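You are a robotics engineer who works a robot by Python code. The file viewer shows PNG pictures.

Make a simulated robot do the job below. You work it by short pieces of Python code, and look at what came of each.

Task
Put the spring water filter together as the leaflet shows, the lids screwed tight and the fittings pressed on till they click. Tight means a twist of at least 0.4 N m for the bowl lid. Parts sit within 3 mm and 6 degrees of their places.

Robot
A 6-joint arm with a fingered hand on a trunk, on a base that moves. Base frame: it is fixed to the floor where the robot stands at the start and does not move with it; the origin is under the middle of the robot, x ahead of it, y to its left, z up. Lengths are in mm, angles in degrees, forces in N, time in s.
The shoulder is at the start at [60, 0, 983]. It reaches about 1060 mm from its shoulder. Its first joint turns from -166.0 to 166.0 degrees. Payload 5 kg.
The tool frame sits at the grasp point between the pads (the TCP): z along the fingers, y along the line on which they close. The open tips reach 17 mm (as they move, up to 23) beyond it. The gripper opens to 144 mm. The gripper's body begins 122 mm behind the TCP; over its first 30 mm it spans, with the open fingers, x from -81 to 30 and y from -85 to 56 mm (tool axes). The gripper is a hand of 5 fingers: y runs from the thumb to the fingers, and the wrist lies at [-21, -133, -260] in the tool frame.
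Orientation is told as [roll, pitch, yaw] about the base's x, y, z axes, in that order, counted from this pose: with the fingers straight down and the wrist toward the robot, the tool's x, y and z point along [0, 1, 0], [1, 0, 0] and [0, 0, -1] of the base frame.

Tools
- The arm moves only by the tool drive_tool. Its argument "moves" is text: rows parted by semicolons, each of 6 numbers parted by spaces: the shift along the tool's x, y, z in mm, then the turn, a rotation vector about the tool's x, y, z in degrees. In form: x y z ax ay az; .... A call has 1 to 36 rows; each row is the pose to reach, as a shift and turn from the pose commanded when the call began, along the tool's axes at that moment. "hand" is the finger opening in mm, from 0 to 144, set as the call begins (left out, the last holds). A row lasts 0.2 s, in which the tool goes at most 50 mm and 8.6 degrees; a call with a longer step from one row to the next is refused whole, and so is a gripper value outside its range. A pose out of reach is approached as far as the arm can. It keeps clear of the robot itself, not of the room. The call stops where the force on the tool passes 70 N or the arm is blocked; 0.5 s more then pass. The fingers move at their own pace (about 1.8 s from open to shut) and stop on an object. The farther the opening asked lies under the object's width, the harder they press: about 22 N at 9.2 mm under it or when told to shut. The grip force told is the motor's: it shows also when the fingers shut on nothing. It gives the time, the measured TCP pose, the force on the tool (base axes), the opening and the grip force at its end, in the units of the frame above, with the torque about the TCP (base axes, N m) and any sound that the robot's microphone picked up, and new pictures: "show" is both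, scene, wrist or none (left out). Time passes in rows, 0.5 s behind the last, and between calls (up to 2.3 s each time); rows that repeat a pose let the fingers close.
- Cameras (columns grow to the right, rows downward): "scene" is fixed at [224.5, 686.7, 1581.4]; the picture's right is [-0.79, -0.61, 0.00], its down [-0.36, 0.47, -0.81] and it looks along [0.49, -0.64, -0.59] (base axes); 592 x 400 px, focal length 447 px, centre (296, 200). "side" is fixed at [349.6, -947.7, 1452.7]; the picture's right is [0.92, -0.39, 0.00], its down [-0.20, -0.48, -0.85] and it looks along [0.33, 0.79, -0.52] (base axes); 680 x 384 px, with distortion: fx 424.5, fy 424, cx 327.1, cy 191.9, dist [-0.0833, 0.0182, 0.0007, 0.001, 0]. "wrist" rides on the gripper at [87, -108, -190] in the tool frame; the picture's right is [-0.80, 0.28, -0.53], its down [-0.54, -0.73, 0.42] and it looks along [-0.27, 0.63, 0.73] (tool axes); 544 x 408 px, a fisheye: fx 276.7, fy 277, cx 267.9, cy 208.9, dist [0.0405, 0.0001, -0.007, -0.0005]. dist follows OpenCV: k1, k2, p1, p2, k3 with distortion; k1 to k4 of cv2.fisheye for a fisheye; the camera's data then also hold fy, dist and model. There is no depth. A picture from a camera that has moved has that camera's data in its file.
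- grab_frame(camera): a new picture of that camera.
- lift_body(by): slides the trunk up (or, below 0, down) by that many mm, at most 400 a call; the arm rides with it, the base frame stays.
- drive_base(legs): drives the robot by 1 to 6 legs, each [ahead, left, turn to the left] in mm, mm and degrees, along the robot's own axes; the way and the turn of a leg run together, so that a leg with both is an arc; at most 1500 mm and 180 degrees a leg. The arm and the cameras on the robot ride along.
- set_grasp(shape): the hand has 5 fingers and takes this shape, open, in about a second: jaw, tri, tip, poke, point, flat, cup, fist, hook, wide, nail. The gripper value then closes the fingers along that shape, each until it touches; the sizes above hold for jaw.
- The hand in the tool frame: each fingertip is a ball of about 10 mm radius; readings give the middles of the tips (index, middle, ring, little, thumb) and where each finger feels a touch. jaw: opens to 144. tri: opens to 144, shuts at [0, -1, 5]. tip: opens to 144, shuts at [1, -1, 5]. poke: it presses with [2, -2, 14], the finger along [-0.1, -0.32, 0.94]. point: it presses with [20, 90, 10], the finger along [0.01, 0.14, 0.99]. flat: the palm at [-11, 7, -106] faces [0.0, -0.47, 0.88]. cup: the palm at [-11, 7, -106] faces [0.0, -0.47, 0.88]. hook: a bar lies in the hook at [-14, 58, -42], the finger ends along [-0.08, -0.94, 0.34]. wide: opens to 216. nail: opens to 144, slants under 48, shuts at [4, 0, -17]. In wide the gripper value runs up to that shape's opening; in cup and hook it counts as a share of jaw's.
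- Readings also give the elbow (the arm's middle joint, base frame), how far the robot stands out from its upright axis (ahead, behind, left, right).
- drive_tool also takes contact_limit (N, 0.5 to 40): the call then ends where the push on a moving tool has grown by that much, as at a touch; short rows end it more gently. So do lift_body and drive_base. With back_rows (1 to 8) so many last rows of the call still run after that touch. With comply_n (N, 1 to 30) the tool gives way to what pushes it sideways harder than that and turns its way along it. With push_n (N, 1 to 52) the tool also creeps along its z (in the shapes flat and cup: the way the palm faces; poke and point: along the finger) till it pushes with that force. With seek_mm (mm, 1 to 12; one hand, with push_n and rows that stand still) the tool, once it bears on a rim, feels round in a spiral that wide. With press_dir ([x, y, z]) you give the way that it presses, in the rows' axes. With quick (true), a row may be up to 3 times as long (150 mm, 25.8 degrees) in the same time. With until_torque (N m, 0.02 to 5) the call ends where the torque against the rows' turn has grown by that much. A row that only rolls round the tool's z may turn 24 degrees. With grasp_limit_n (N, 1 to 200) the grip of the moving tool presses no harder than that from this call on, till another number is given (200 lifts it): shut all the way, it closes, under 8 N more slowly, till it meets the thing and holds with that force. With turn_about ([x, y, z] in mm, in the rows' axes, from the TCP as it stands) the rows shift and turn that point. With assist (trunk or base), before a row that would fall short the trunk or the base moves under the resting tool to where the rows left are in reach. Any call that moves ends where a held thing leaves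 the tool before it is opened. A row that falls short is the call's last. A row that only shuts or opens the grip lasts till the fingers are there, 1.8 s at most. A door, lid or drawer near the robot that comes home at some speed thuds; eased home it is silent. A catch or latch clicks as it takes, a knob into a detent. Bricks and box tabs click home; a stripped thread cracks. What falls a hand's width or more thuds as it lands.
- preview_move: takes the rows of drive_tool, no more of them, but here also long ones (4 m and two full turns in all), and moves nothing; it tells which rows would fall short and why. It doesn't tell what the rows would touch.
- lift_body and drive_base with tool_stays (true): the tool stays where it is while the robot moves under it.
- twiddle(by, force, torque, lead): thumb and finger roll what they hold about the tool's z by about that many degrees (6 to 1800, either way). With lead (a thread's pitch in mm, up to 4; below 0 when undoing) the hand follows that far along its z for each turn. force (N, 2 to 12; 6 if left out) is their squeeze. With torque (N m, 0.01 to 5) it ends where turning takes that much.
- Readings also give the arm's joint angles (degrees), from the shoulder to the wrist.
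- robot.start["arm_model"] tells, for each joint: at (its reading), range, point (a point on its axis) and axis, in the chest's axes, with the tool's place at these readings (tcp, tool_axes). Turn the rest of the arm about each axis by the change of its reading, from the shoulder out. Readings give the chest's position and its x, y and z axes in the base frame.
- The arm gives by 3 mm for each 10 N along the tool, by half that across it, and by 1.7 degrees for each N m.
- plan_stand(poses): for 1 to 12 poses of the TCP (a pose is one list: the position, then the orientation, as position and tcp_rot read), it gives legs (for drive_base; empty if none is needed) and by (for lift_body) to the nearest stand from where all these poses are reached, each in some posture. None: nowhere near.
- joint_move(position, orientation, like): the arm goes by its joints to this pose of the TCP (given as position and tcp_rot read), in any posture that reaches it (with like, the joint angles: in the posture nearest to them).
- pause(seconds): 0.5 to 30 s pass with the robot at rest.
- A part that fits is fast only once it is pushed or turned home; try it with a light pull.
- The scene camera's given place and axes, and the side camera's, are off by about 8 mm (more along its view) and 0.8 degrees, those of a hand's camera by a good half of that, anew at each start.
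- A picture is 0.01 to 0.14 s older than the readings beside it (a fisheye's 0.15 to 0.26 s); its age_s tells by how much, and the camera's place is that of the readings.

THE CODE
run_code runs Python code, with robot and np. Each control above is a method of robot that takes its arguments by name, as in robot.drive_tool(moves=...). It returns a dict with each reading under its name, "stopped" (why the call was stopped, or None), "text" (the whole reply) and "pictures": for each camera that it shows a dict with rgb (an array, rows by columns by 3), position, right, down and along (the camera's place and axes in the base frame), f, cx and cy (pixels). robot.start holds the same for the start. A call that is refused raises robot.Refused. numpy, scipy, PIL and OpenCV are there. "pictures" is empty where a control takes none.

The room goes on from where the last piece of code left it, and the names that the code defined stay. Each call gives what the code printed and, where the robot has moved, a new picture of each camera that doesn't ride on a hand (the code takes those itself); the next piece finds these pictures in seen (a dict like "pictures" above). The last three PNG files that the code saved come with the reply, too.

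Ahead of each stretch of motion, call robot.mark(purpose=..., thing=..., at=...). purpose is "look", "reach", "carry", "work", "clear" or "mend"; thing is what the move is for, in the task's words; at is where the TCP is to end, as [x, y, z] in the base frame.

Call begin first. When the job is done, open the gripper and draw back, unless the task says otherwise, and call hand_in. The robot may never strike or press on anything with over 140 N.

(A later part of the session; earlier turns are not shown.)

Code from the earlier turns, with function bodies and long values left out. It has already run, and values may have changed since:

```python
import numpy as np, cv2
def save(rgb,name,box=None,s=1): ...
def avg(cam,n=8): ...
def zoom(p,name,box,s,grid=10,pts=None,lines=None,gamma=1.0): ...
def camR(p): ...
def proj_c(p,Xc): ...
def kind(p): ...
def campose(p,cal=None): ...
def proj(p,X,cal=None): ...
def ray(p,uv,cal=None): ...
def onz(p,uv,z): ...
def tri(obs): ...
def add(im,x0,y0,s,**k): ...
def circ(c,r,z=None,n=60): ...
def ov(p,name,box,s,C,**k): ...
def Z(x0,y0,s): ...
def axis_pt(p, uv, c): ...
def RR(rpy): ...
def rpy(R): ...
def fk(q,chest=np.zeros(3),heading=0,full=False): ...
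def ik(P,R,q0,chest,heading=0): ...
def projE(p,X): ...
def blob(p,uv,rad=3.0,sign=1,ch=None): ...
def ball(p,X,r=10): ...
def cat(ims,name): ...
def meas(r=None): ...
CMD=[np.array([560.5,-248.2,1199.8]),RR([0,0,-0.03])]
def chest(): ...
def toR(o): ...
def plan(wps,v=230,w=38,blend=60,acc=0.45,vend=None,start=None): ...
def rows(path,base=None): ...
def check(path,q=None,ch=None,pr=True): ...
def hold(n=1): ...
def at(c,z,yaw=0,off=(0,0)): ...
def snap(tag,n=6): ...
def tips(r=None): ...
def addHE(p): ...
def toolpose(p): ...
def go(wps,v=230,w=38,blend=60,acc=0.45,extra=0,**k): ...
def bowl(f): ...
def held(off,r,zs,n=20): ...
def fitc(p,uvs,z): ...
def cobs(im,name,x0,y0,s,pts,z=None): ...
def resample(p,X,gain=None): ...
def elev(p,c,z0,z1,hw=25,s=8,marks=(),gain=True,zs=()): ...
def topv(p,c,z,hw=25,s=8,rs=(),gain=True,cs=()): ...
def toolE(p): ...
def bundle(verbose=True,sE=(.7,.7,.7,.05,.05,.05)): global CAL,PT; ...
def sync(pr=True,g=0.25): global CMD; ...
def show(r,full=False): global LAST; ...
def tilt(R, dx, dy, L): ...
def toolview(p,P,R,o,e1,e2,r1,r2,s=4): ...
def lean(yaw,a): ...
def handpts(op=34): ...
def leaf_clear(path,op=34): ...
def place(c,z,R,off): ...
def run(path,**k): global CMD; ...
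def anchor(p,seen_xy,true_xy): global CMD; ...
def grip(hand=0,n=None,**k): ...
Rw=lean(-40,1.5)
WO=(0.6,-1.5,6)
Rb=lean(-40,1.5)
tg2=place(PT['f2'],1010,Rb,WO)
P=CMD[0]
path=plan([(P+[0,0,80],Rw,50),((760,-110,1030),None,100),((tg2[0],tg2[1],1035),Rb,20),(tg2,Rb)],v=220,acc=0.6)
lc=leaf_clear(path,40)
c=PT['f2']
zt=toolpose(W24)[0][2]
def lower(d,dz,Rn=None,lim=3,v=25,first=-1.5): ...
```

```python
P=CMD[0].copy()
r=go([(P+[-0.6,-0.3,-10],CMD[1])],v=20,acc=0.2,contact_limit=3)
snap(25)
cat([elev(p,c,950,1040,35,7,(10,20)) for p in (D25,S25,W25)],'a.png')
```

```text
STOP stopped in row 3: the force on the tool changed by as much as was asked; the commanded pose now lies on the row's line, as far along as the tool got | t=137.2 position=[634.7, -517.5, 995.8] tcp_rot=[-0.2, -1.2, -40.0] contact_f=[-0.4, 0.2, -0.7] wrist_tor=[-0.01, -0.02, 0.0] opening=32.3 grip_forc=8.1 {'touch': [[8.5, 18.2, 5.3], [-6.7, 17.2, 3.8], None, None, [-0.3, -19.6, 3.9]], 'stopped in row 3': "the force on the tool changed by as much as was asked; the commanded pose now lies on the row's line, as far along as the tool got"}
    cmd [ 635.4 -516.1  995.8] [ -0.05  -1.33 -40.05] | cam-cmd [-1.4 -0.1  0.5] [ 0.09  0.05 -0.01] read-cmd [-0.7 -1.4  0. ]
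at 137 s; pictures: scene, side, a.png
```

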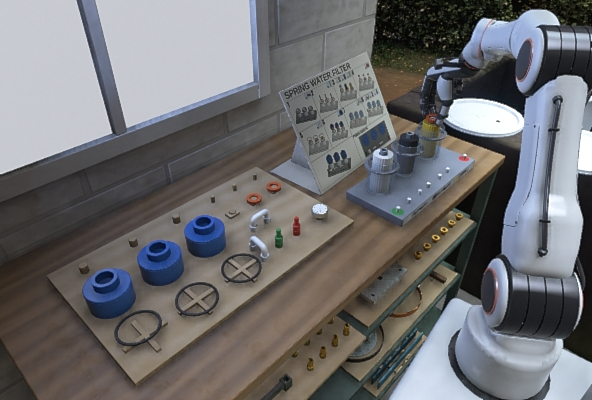

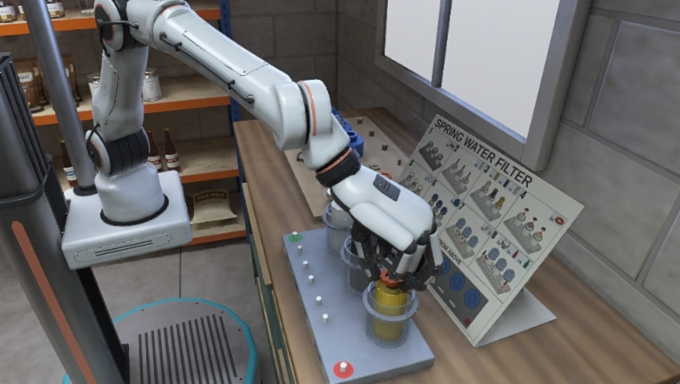

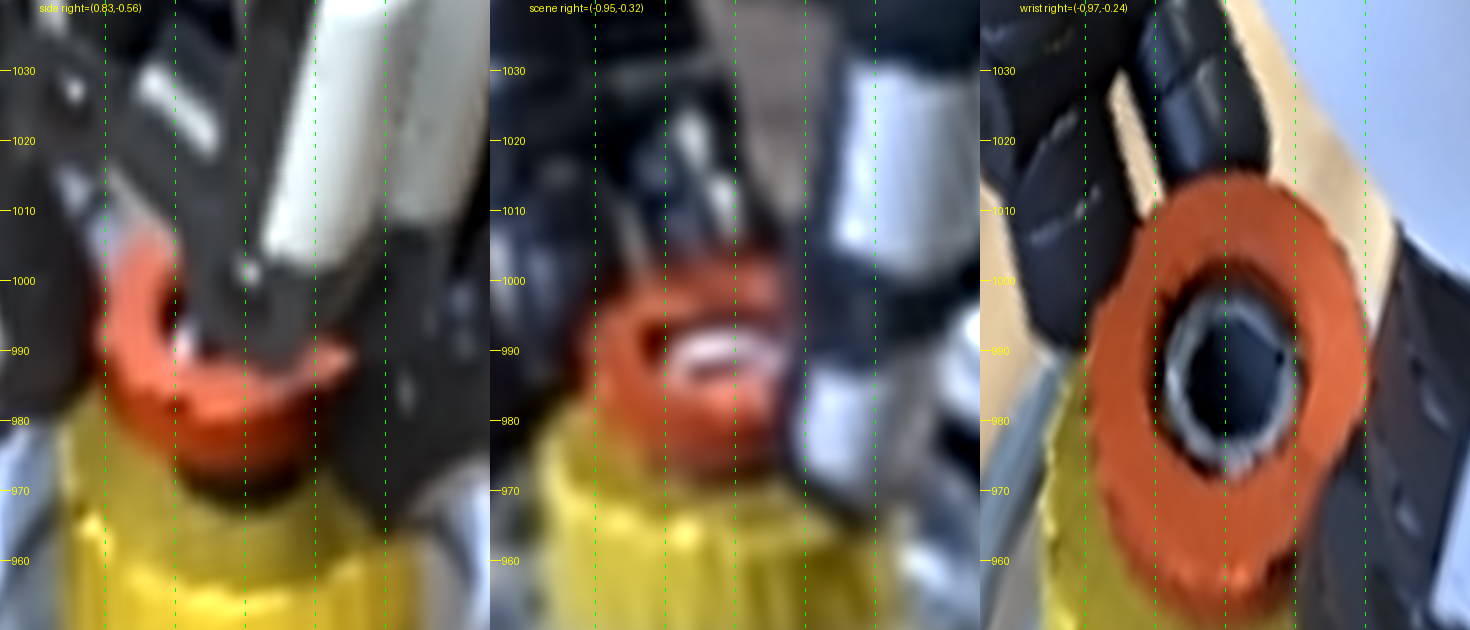

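```python
robot.mark(purpose='clear',thing='first washer',at=[CMD[0][0],CMD[0][1],1035])
grip(50)
WO=(0.3,-1.0,6)
Rw=lean(-45,1.0)
tg=place(PT['w1'],903,Rw,WO)
robot.mark(purpose='reach',thing='second washer',at=[tg[0],tg[1],875])
path=plan([(CMD[0]+[0,0,45],CMD[1],30),((730,-150,1035),None,100),(tg+[-10,10,75],Rw,50),(tg,Rw)])
check(path); lc=leaf_clear(path,50); print(lc.min(),leaf_clear([(tg-[0,0,28],Rw)],50)); assert lc.min()>15
r=run(path); sync()
snap(26); c=PT['w1']
cat([topv(W26,c,c[2],35,10,(11,20)),elev(D26,PT['f2'],940,1020,35,7,(10,20)),elev(S26,PT['f2'],940,1020,35,7,(10,20))],'b.png')
```

```text
ok | t=138.9 position=[634.8, -517.3, 996.3] tcp_rot=[-0.2, -1.2, -40.0] contact_f=[-1.0, 0.2, -0.7] wrist_tor=[-0.02, 0.03, 0.02] opening=48.2 grip_forc=0.1 {'mean force': [-0.19, -0.26, -0.17]}
    tips [[12.6, 34.7, 6.4], [-12.1, 34.6, 6.2], [-36.1, -8.4, -80.2], [-52.0, -11.5, -89.0], [-0.1, -35.6, 3.5]]
rows 18 err 0.0 maxstep [ 6.  5.  0.  6.  7.  3. 10.] min q5 37 min q3 79 end [  2.  26.   0.  96. -55.  43.  63.]
46.0 [66.]
ok | t=143.7 position=[900.5, -25.2, 904.2] tcp_rot=[-0.1, -1.1, -44.7] contact_f=[-0.5, -0.6, -0.2] wrist_tor=[0.01, -0.03, -0.03] opening=48.4 grip_forc=0.0 {}
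    cmd [901.4 -23.1 903. ] [  0.  -1. -45.] | cam-cmd [-1.7  0.3  1.4] [-0.09  0.06  0.26] read-cmd [-0.9 -2.1  1.2]
at 144 s; pictures: scene, side, b.png
```

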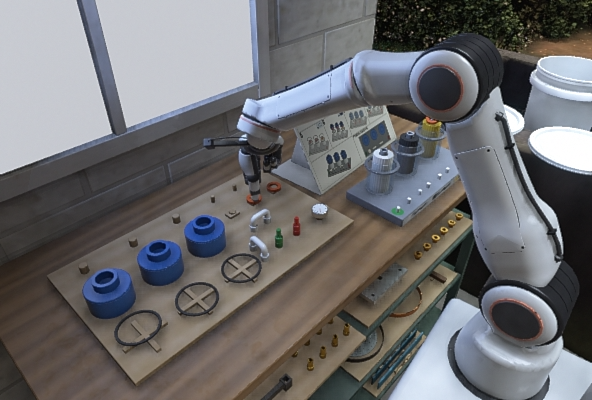

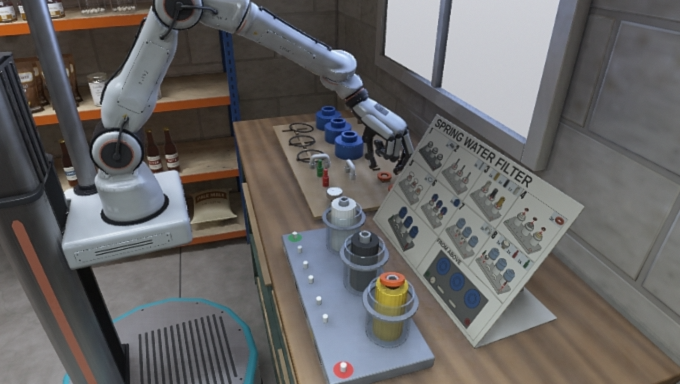

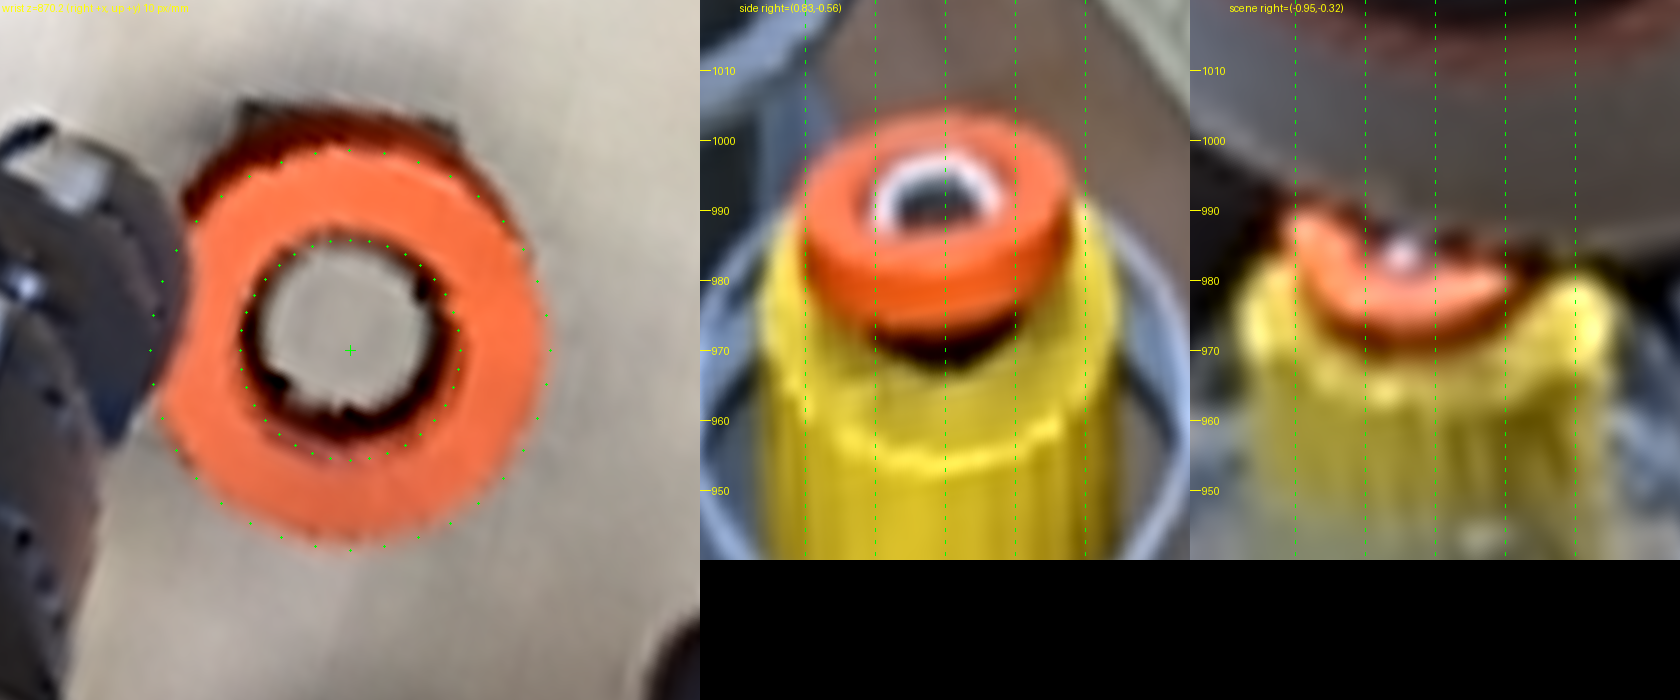

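```python
anchor(W26,PT['w1'][:2]+[-0.2,0.5],PT['w1'])
r=go([((tg[0],tg[1],897),Rw,3),((tg[0],tg[1],871),Rw)],v=25,acc=0.2,contact_limit=2.5)
r=grip(0,n=5,grasp_limit_n=8)
assert r['opening']>25 and sum(t is not None for t in r['touch'])==3
snap(27)
Rb=lean(-45,1.0)
tg2=place(PT['f1'],1007,Rb,WO)
robot.mark(purpose='carry',thing='second washer',at=[tg2[0],tg2[1],992])
P=CMD[0]
path=plan([(P+[0,0,80],Rw,50),((740,-130,1030),None,100),((tg2[0],tg2[1],1035),Rb,20),(tg2,Rb)],v=220,acc=0.6)
check(path); lc=leaf_clear(path,40); print(lc.min()); assert lc.min()>15
run(path); sync()
snap(28,10); c=PT['f1']
cat([elev(p,c,960,1030,30,10,(10,19.5)) for p in (D28,S28,W28)],'a.png')
zt=toolpose(W28)[0][2]
cat([topv(W28,c,zt-5,30,10,(11,19.5)),topv(W28,c,988.5,30,10,(6,9.7)),topv(W28,c,977,30,10,(13,25.5))],'b.png')
```

```text
anchor [899.9 -23.3 903.8] was [901.1 -23.3 903.3]
STOP stopped in row 8: the force on the tool changed by as much as was asked; the commanded pose now lies on the row's line, as far along as the tool got | t=146.0 position=[902.2, -24.2, 874.0] tcp_rot=[-0.2, -0.9, -45.2] contact_f=[0.3, -0.3, 0.9] wrist_tor=[0.04, 0.01, 0.01] opening=48.7 grip_forc=0.2 {'touch': [None, None, None, None, [4.8, -40.9, 17.8]], 'stopped in row 8': "the force on the tool changed by as much as was asked; the commanded pose now lies on the row's line, as far along as the tool got"}
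    cmd [901.4 -23.1 874.1] [  0.  -1. -45.] | cam-cmd [ 0.5 -1.6  0.1] [-0.16  0.12 -0.12] read-cmd [ 0.8 -1.1 -0.1]
ok | t=147.9 position=[902.2, -24.2, 874.0] tcp_rot=[-0.2, -1.1, -45.2] contact_f=[-0.3, -0.3, 0.6] wrist_tor=[-0.02, 0.02, -0.02] opening=29.6 grip_forc=6.7 {'mean force': [-0.13, 0.14, 0.77], 'touch': [[9.3, 15.8, 6.2], [-7.8, 16.6, 3.9], None, None, [-0.6, -21.4, 5.0]]}
    tips [[13.1, 22.1, 6.4], [-11.5, 24.1, 6.5], [-35.8, -9.1, -89.9], [-51.9, -9.0, -97.6], [-0.3, -29.0, 4.0]]
rows 16 err 0.0 maxstep [6. 6. 0. 5. 6. 3. 9.] min q5 35 min q3 95 end [ 52.  11.   0. 102.  -1.  35. -22.]
42.0
ok | t=152.1 position=[652.1, -392.4, 1006.6] tcp_rot=[0.2, -1.0, -45.1] contact_f=[0.2, 0.1, 0.1] wrist_tor=[-0.02, 0.02, 0.0] opening=29.3 grip_forc=7.8 {'touch': [[8.5, 16.2, 5.5], [-8.1, 16.9, 5.0], None, None, [0.4, -20.5, 5.8]]}
    cmd [ 650.5 -393.7 1007. ] [  0.  -1. -45.] | cam-cmd [ 1.2 -0.3 -1.2] [ 0.06 -0.31 -0.04] read-cmd [ 1.6  1.3 -0.4]
at 152 s; pictures: scene, side, a.png, b.png
```

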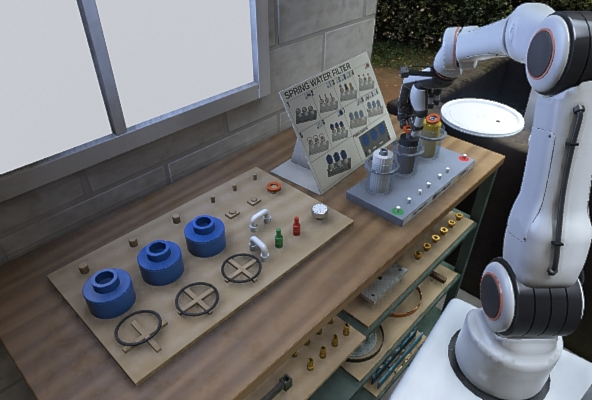

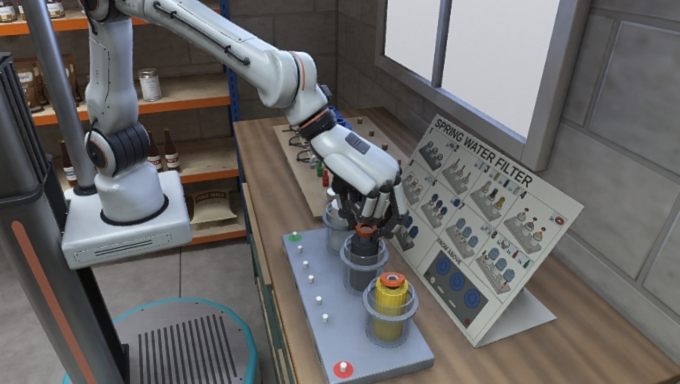

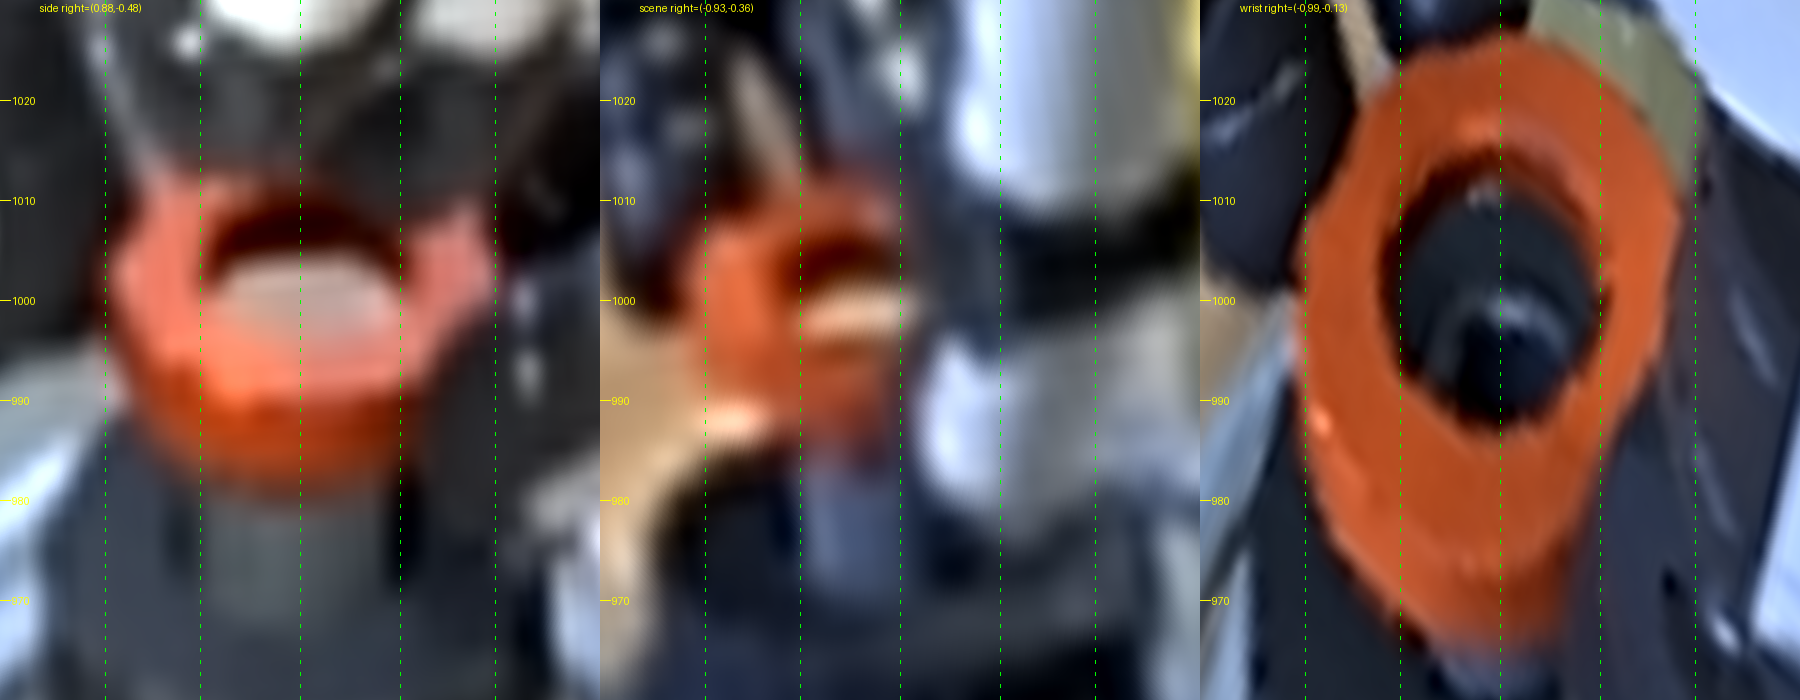

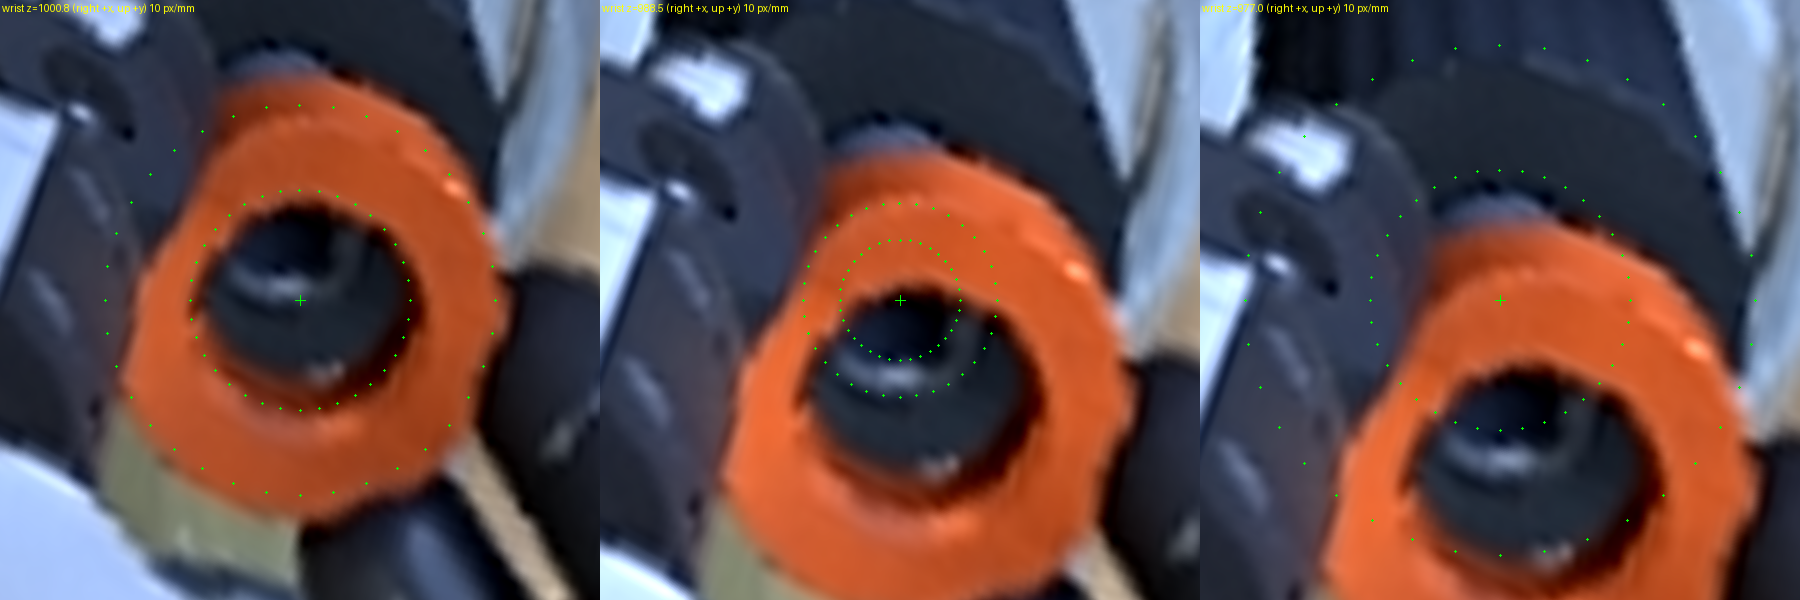

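```python
r=lower((-1.7,0.4),-19,lim=3,v=15)
snap(29,10)
cat([elev(p,c,960,1030,30,10,(10,19.5)) for p in (D29,S29,W29)],'a.png')
c2=PT['f2']
cat([elev(p,c2,960,1030,30,10,(10,19.5)) for p in (D28,S28)]+[topv(D28,c2,990,30,10,(11,19.5))],'b.png')
```

```text
STOP stopped in row 9: the force on the tool changed by as much as was asked; the commanded pose now lies on the row's line, as far along as the tool got | t=154.4 position=[649.1, -391.9, 995.0] tcp_rot=[0.2, -1.0, -45.1] contact_f=[-0.1, 0.3, 0.7] wrist_tor=[0.0, -0.01, 0.0] opening=29.3 grip_forc=7.8 {'touch': [[8.8, 16.4, 7.2], [-8.2, 17.3, 4.9], None, None, [0.1, -21.1, 5.2]], 'stopped in row 9': "the force on the tool changed by as much as was asked; the commanded pose now lies on the row's line, as far along as the tool got"}
    cmd [ 649.1 -393.2  995. ] [  0.09  -1.06 -45.01] | cam-cmd [-0.6 -0.1  0.1] [ 0.03 -0.19  0.05] read-cmd [-0.   1.3  0. ]
at 154 s; pictures: scene, side, a.png, b.png
```

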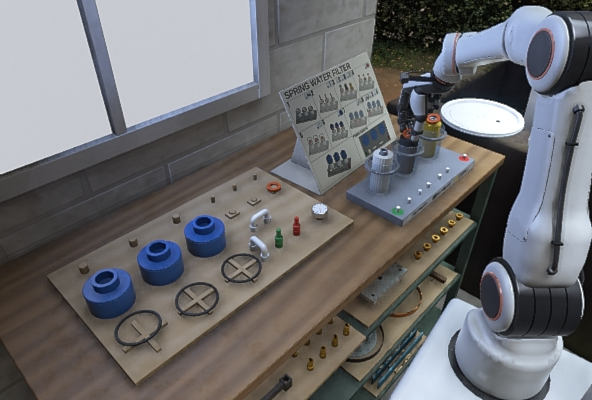

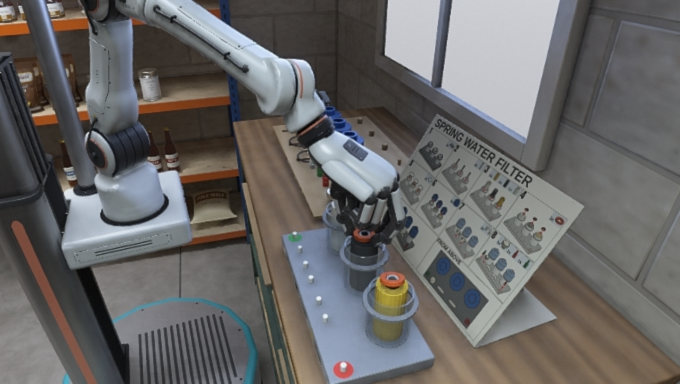

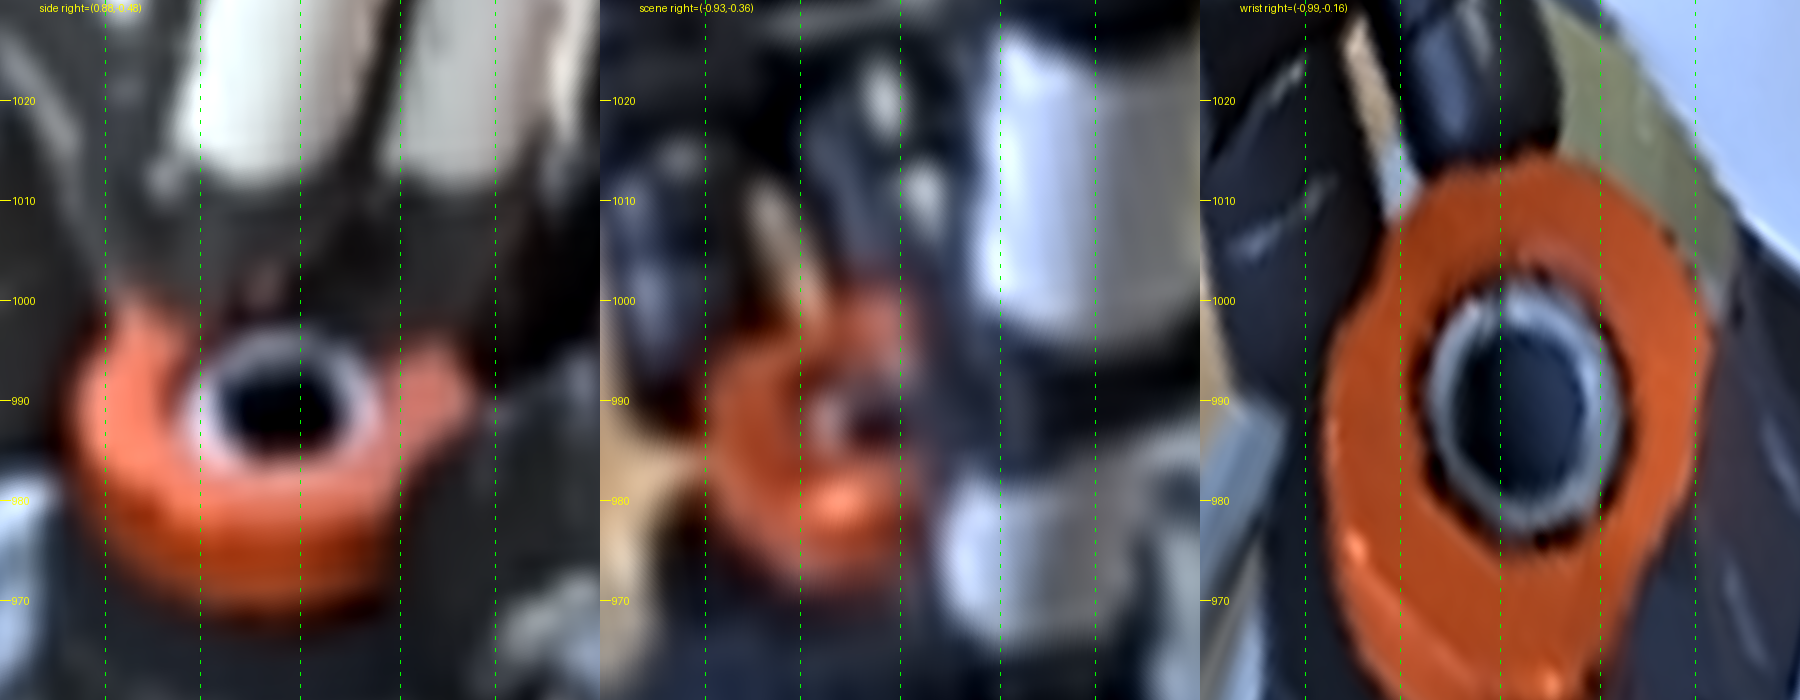

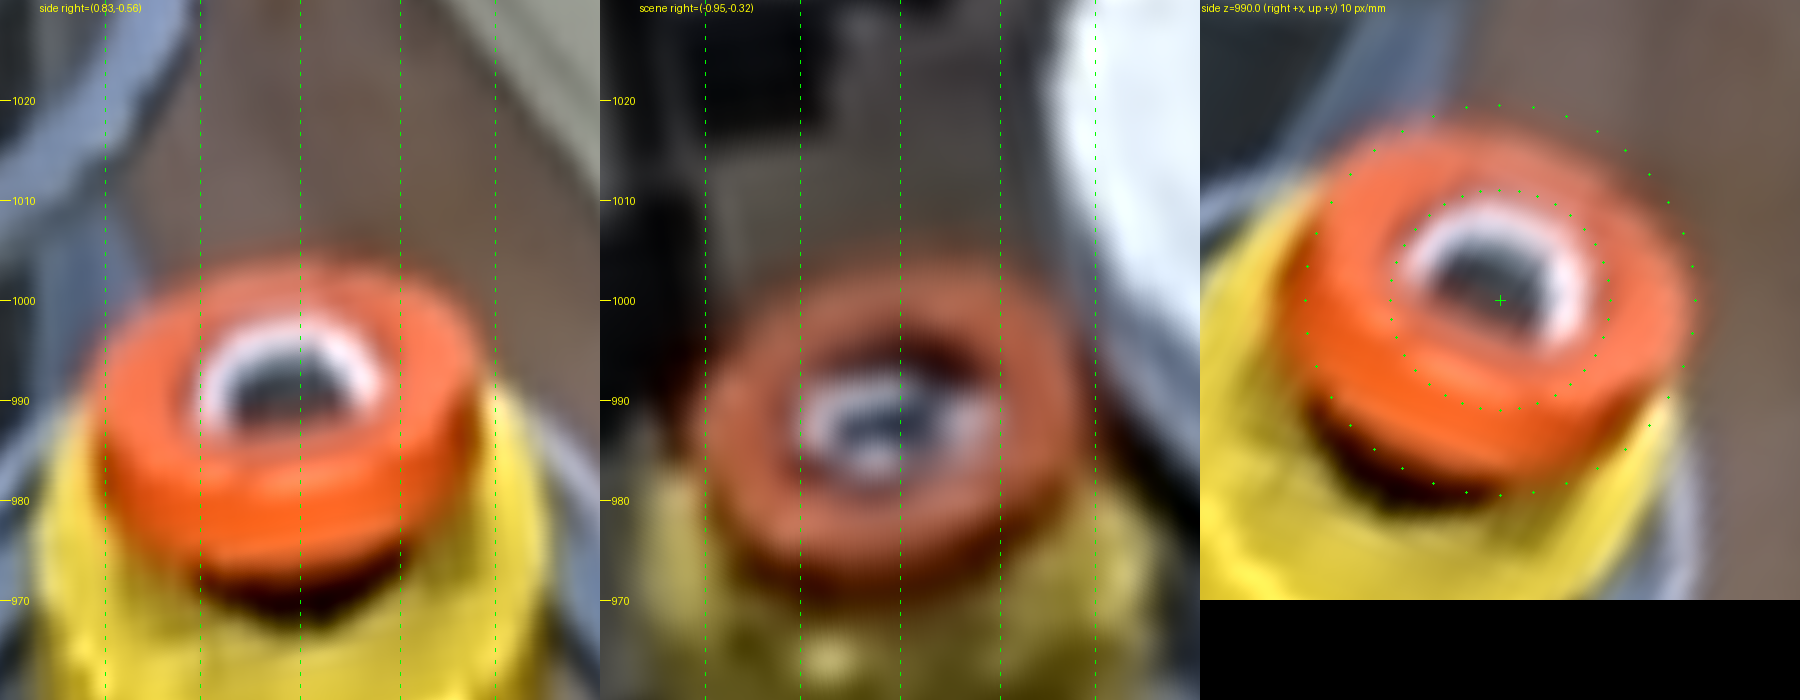

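```python
robot.mark(purpose='clear',thing='second washer',at=[CMD[0][0],CMD[0][1],1030])
grip(52)
Rm=lean(-45,0)
tg=np.array([c2[0]-0.5,c2[1]+2.0,1022])
run(plan([(CMD[0]+[0,0,32],CMD[1],15),(CMD[0]+[-2,-20,36],CMD[1])],v=120,acc=0.3))
robot.mark(purpose='mend',thing='first washer',at=[tg[0],tg[1]-2,1007])
r=run(plan([(tg+[0,10,8],Rm,10),(tg,Rm)],v=110),hand=0,grasp_limit_n=8); sync(); print(r['fingertips'])
snap(30,10)
cat([elev(p,c2,960,1040,30,10,(10,19.5)) for p in (D30,S30,W30)],'a.png')
cat([elev(p,c,960,1030,30,10,(10,19.5)) for p in (D30,S30)]+[topv(W30,c,984,30,10,(11,19.5))],'b.png')
```

```text
ok | t=156.2 position=[649.1, -391.9, 995.0] tcp_rot=[0.2, -1.0, -45.1] contact_f=[0.5, 0.3, -0.2] wrist_tor=[0.0, 0.04, 0.0] opening=49.8 grip_forc=0.0 {'mean force': [0.02, 0.08, -0.02]}
    tips [[13.1, 36.0, 5.6], [-11.5, 35.7, 7.3], [-34.7, -9.1, -80.9], [-52.2, -12.4, -89.1], [0.1, -37.7, 4.6]]
ok | t=157.3 position=[647.3, -412.2, 1030.6] tcp_rot=[0.3, -1.0, -45.0] contact_f=[0.0, -0.8, -0.5] wrist_tor=[0.0, 0.01, -0.01] opening=49.8 grip_forc=0.2 {}
ok | t=159.4 position=[633.6, -514.8, 1020.7] tcp_rot=[0.1, 0.1, -45.3] contact_f=[1.0, 0.7, 0.1] wrist_tor=[0.01, 0.0, -0.04] opening=0.1 grip_forc=7.9 {}
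    cmd [ 635.8 -515.3 1022. ] [  0.   0. -45.] | cam-cmd [-1.8  0.  -0.4] [ 0.14 -0.13 -0.25] read-cmd [-2.2  0.5 -1.3]
[[12.2, 6.0, 5.2], [-12.5, 8.4, 4.5], [-34.9, -10.0, -80.5], [-52.0, -11.9, -87.8], [-0.1, -8.2, 4.3]]
at 159 s; pictures: scene, side, a.png, b.png
```

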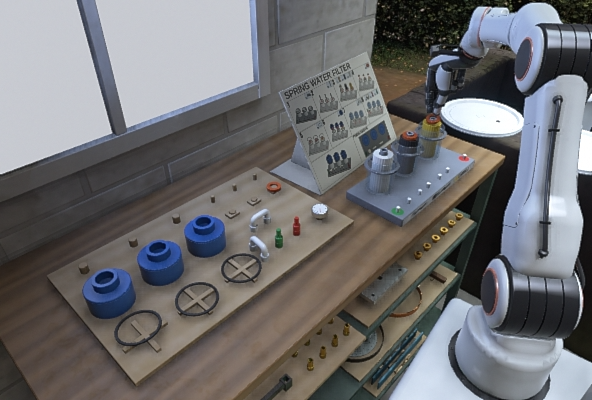

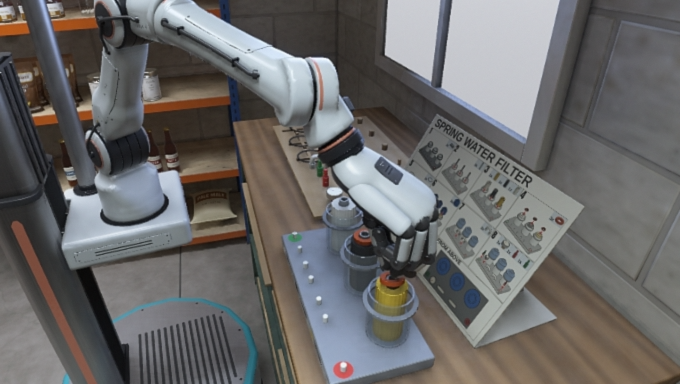

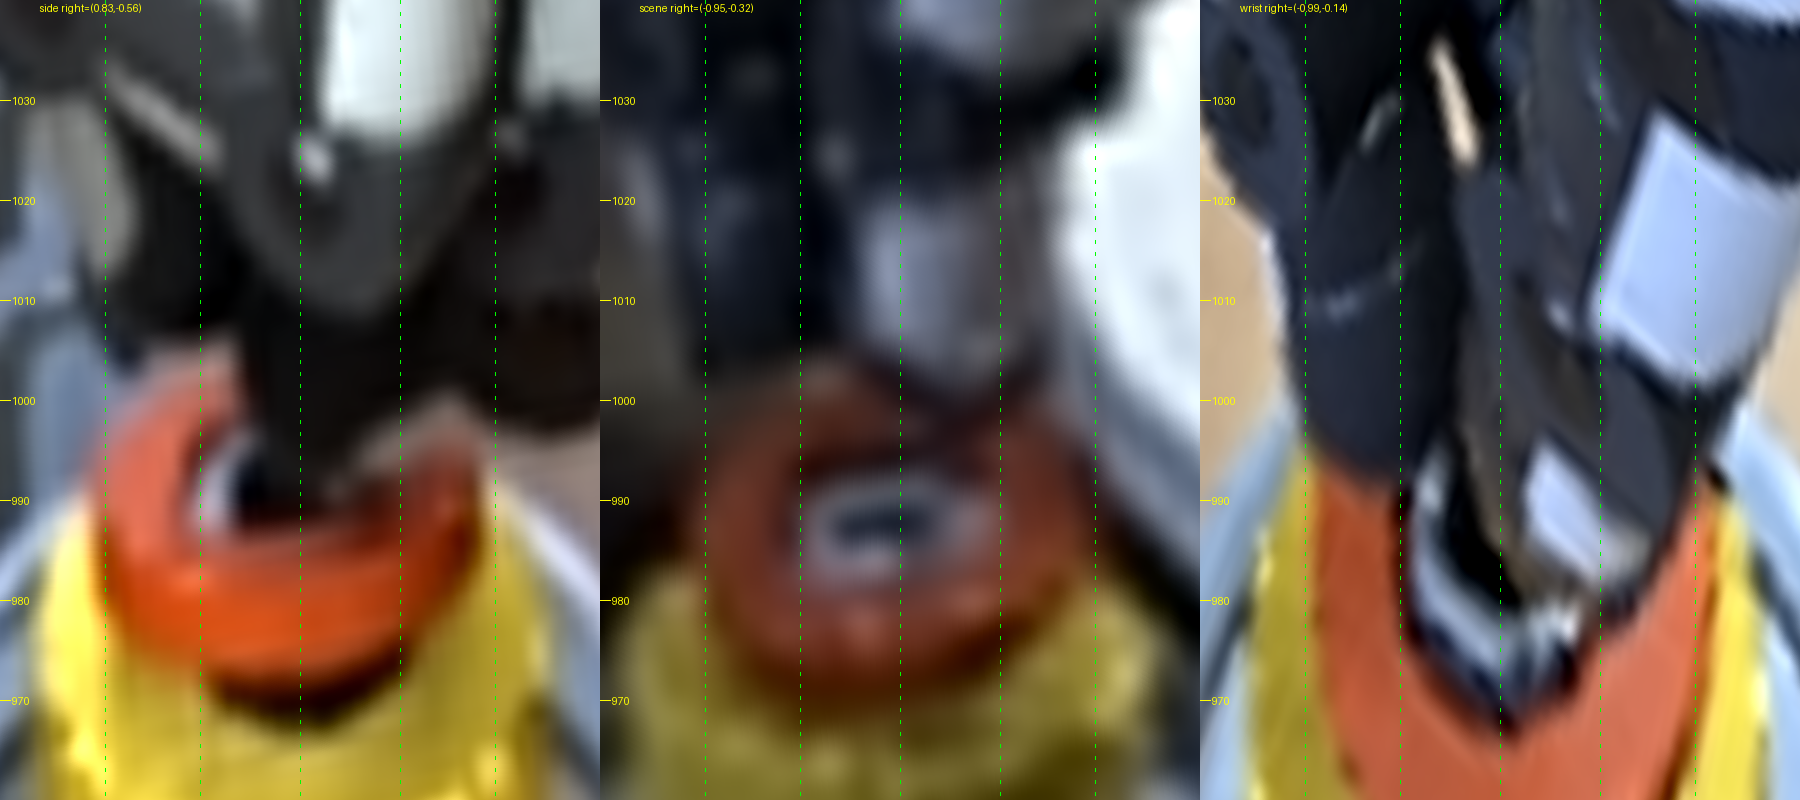

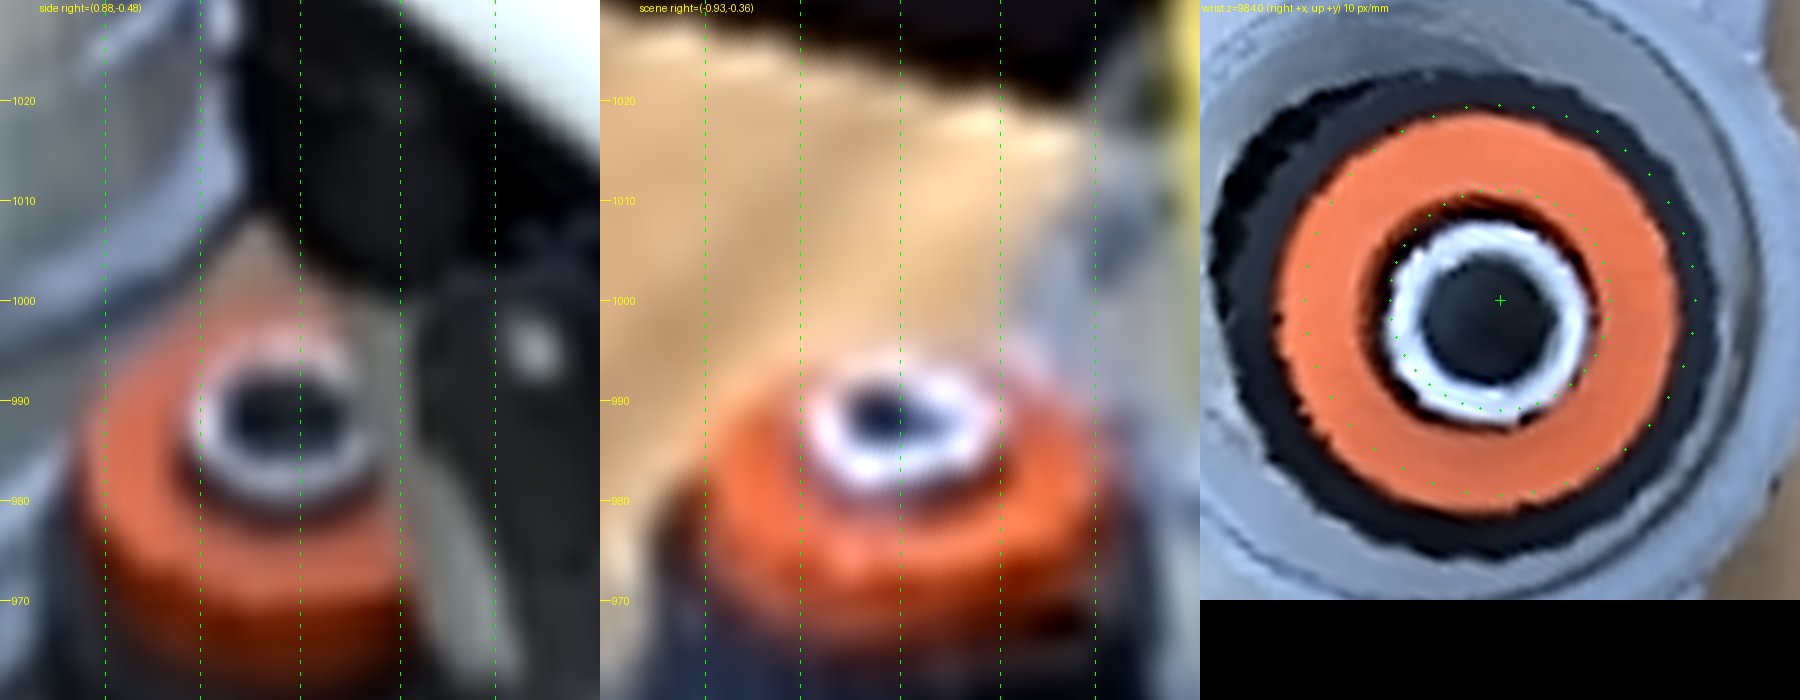

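```python
P=CMD[0].copy()
r=go([(P+[0.5,0,-6],Rm,2),(P+[0.3,-2.5,-15],Rm)],v=14,acc=0.2,contact_limit=4)
snap(31,10)
cat([elev(p,c2,960,1040,30,10,(10,19.5)) for p in (D31,S31,W31)],'a.png')
```

```text
ok | t=161.3 position=[635.5, -518.5, 1006.5] tcp_rot=[0.1, 0.1, -45.3] contact_f=[-0.2, -0.7, 0.0] wrist_tor=[0.01, -0.02, 0.02] opening=0.1 grip_forc=7.9 {}
    cmd [ 635.6 -517.8 1006.8] [  0.   0. -45.] | cam-cmd [ 1.  -0.4 -0.8] [ 0.11 -0.09 -0.17] read-cmd [-0.1 -0.7 -0.3]
at 161 s; pictures: scene, side, a.png
```

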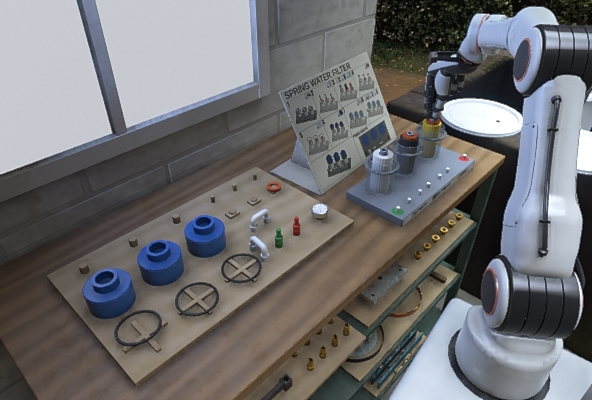

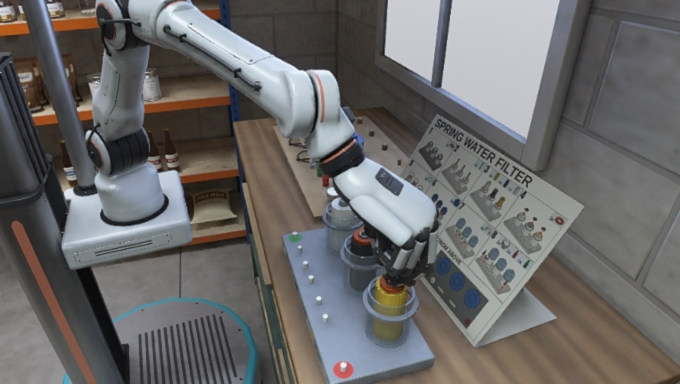

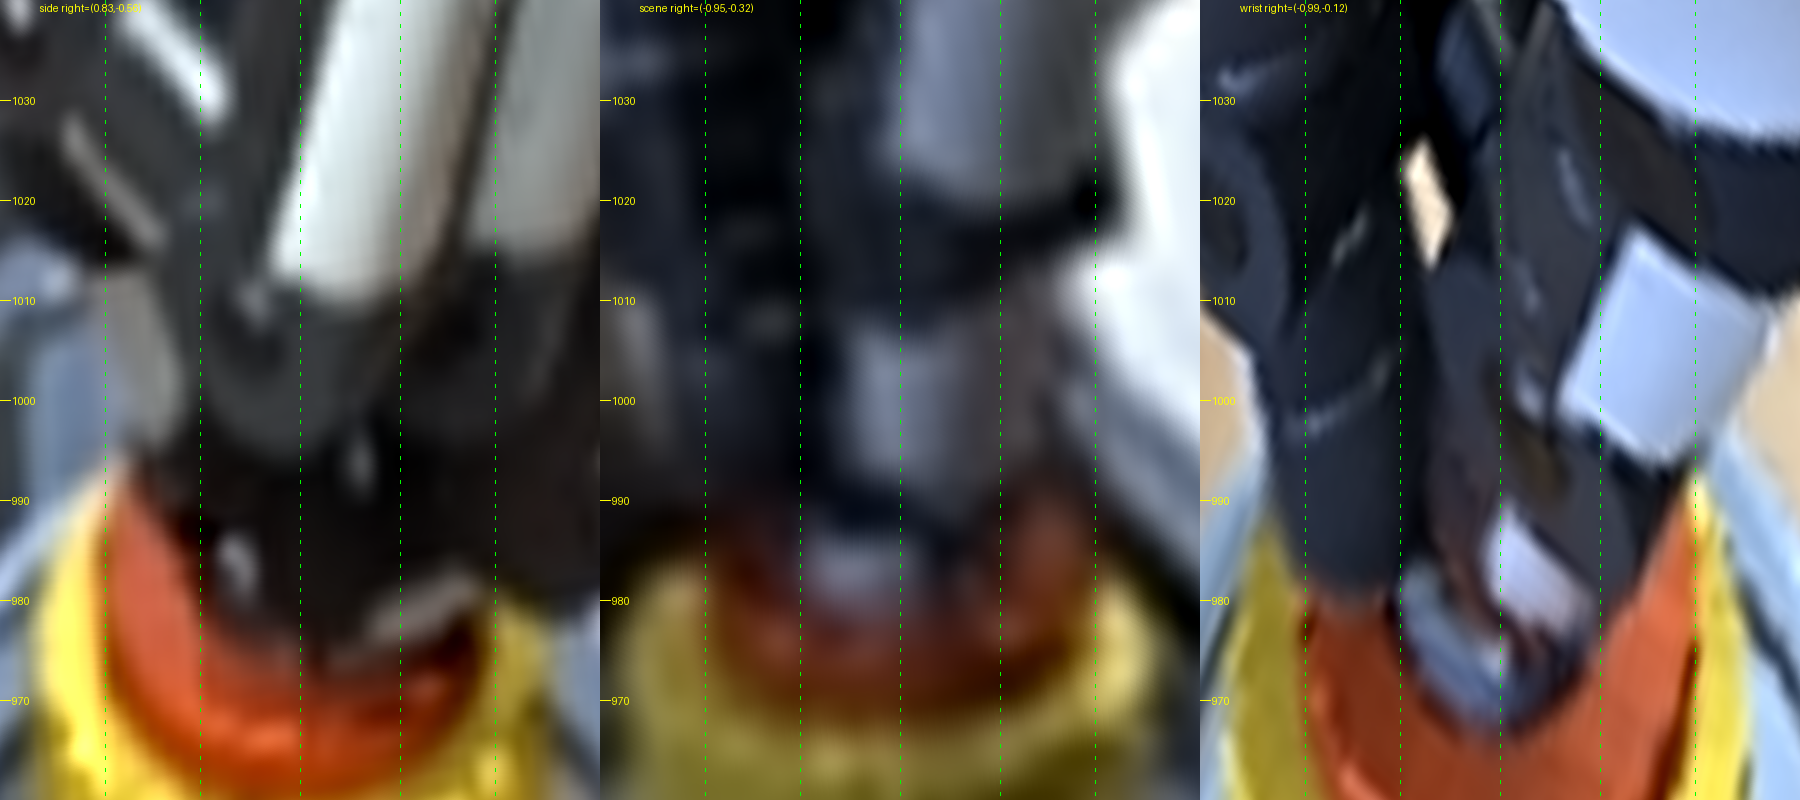

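```python
for yw in (-60,-75,-90,-100,-110):
    R=lean(yw,1); print(yw,leaf_clear([(place(PT['w0'],z,R,WO),R) for z in (874,903,930,960,990)],50))
Rw=lean(-95,1.0)
tg=place(PT['w0'],903,Rw,WO)
path=plan([(CMD[0]+[0,0,30],CMD[1],20),((700,-180,1035),None,100),((850,-45,965),lean(-90,1),60),(tg+[0,5,25],Rw,15),(tg,Rw)],v=220)
check(path); lc=leaf_clear(path,50); print(lc)
```

```text
-60 [ 3. 14. 16. 15.  8.]
-75 [18. 21. 13.  4. -4.]
-90 [23. 13.  5. -4. -1.]
-100 [19.  9. -1.  1. -4.]
-110 [15.  6.  4. -4.  3.]
rows 18 err 0.0 maxstep [ 6.  8.  0.  9.  9.  6. 14.] min q5 41 min q3 71 end [  3.  41.   0.  71. -65.  87.  80.]
[154. 163. 160. 156. 153. 150. 147. 143. 134. 119.  97.  72.  50.  44.  31.   9.   9.  11.]
at 161 s; pictures: none, as the robot has not moved
```

```python
Rw=lean(-78,1.0)
tg=place(PT['w0'],899,Rw,WO)
path=plan([(CMD[0]+[0,0,30],CMD[1],20),((700,-180,1035),None,100),((860,-35,945),Rw,50),(tg+[0,28,8],Rw,20),(tg,Rw)],v=220)
check(path); lc=leaf_clear(path,50); print(lc); assert lc.min()>14
robot.mark(purpose='reach',thing='third washer',at=[tg[0],tg[1],874])
run(path,hand=49); sync()
snap(32); c=PT['w0']
cat([topv(W32,c,c[2],35,10,(11,20)),elev(D32,PT['f2'],940,1020,35,7,(10,20)),elev(D32,PT['f1'],940,1020,35,7,(10,20))],'b.png')
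zoom(W32,'a.png',(100,60,544,408),3,grid=50)
```

```text
rows 18 err 0.0 maxstep [ 6.  7.  0.  8.  8.  5. 12.] min q5 40 min q3 79 end [  4.  35.   0.  82. -63.  69.  77.]
[154. 163. 159. 155. 150. 146. 142. 137. 126. 109.  85.  56.  39.  39.  45.  39.  26.  20.]
ok | t=165.9 position=[894.8, -98.3, 898.7] tcp_rot=[-0.1, -1.1, -77.8] contact_f=[0.0, 0.7, 0.0] wrist_tor=[0.02, 0.0, 0.0] opening=49.0 grip_forc=0.0 {}
    cmd [894.5 -97.4 899. ] [  0.  -1. -78.] | cam-cmd [ 0.2 -0.8 -1. ] [-0.15  0.11  0.11] read-cmd [ 0.3 -0.9 -0.3]
at 166 s; pictures: scene, side, b.png, a.png
```

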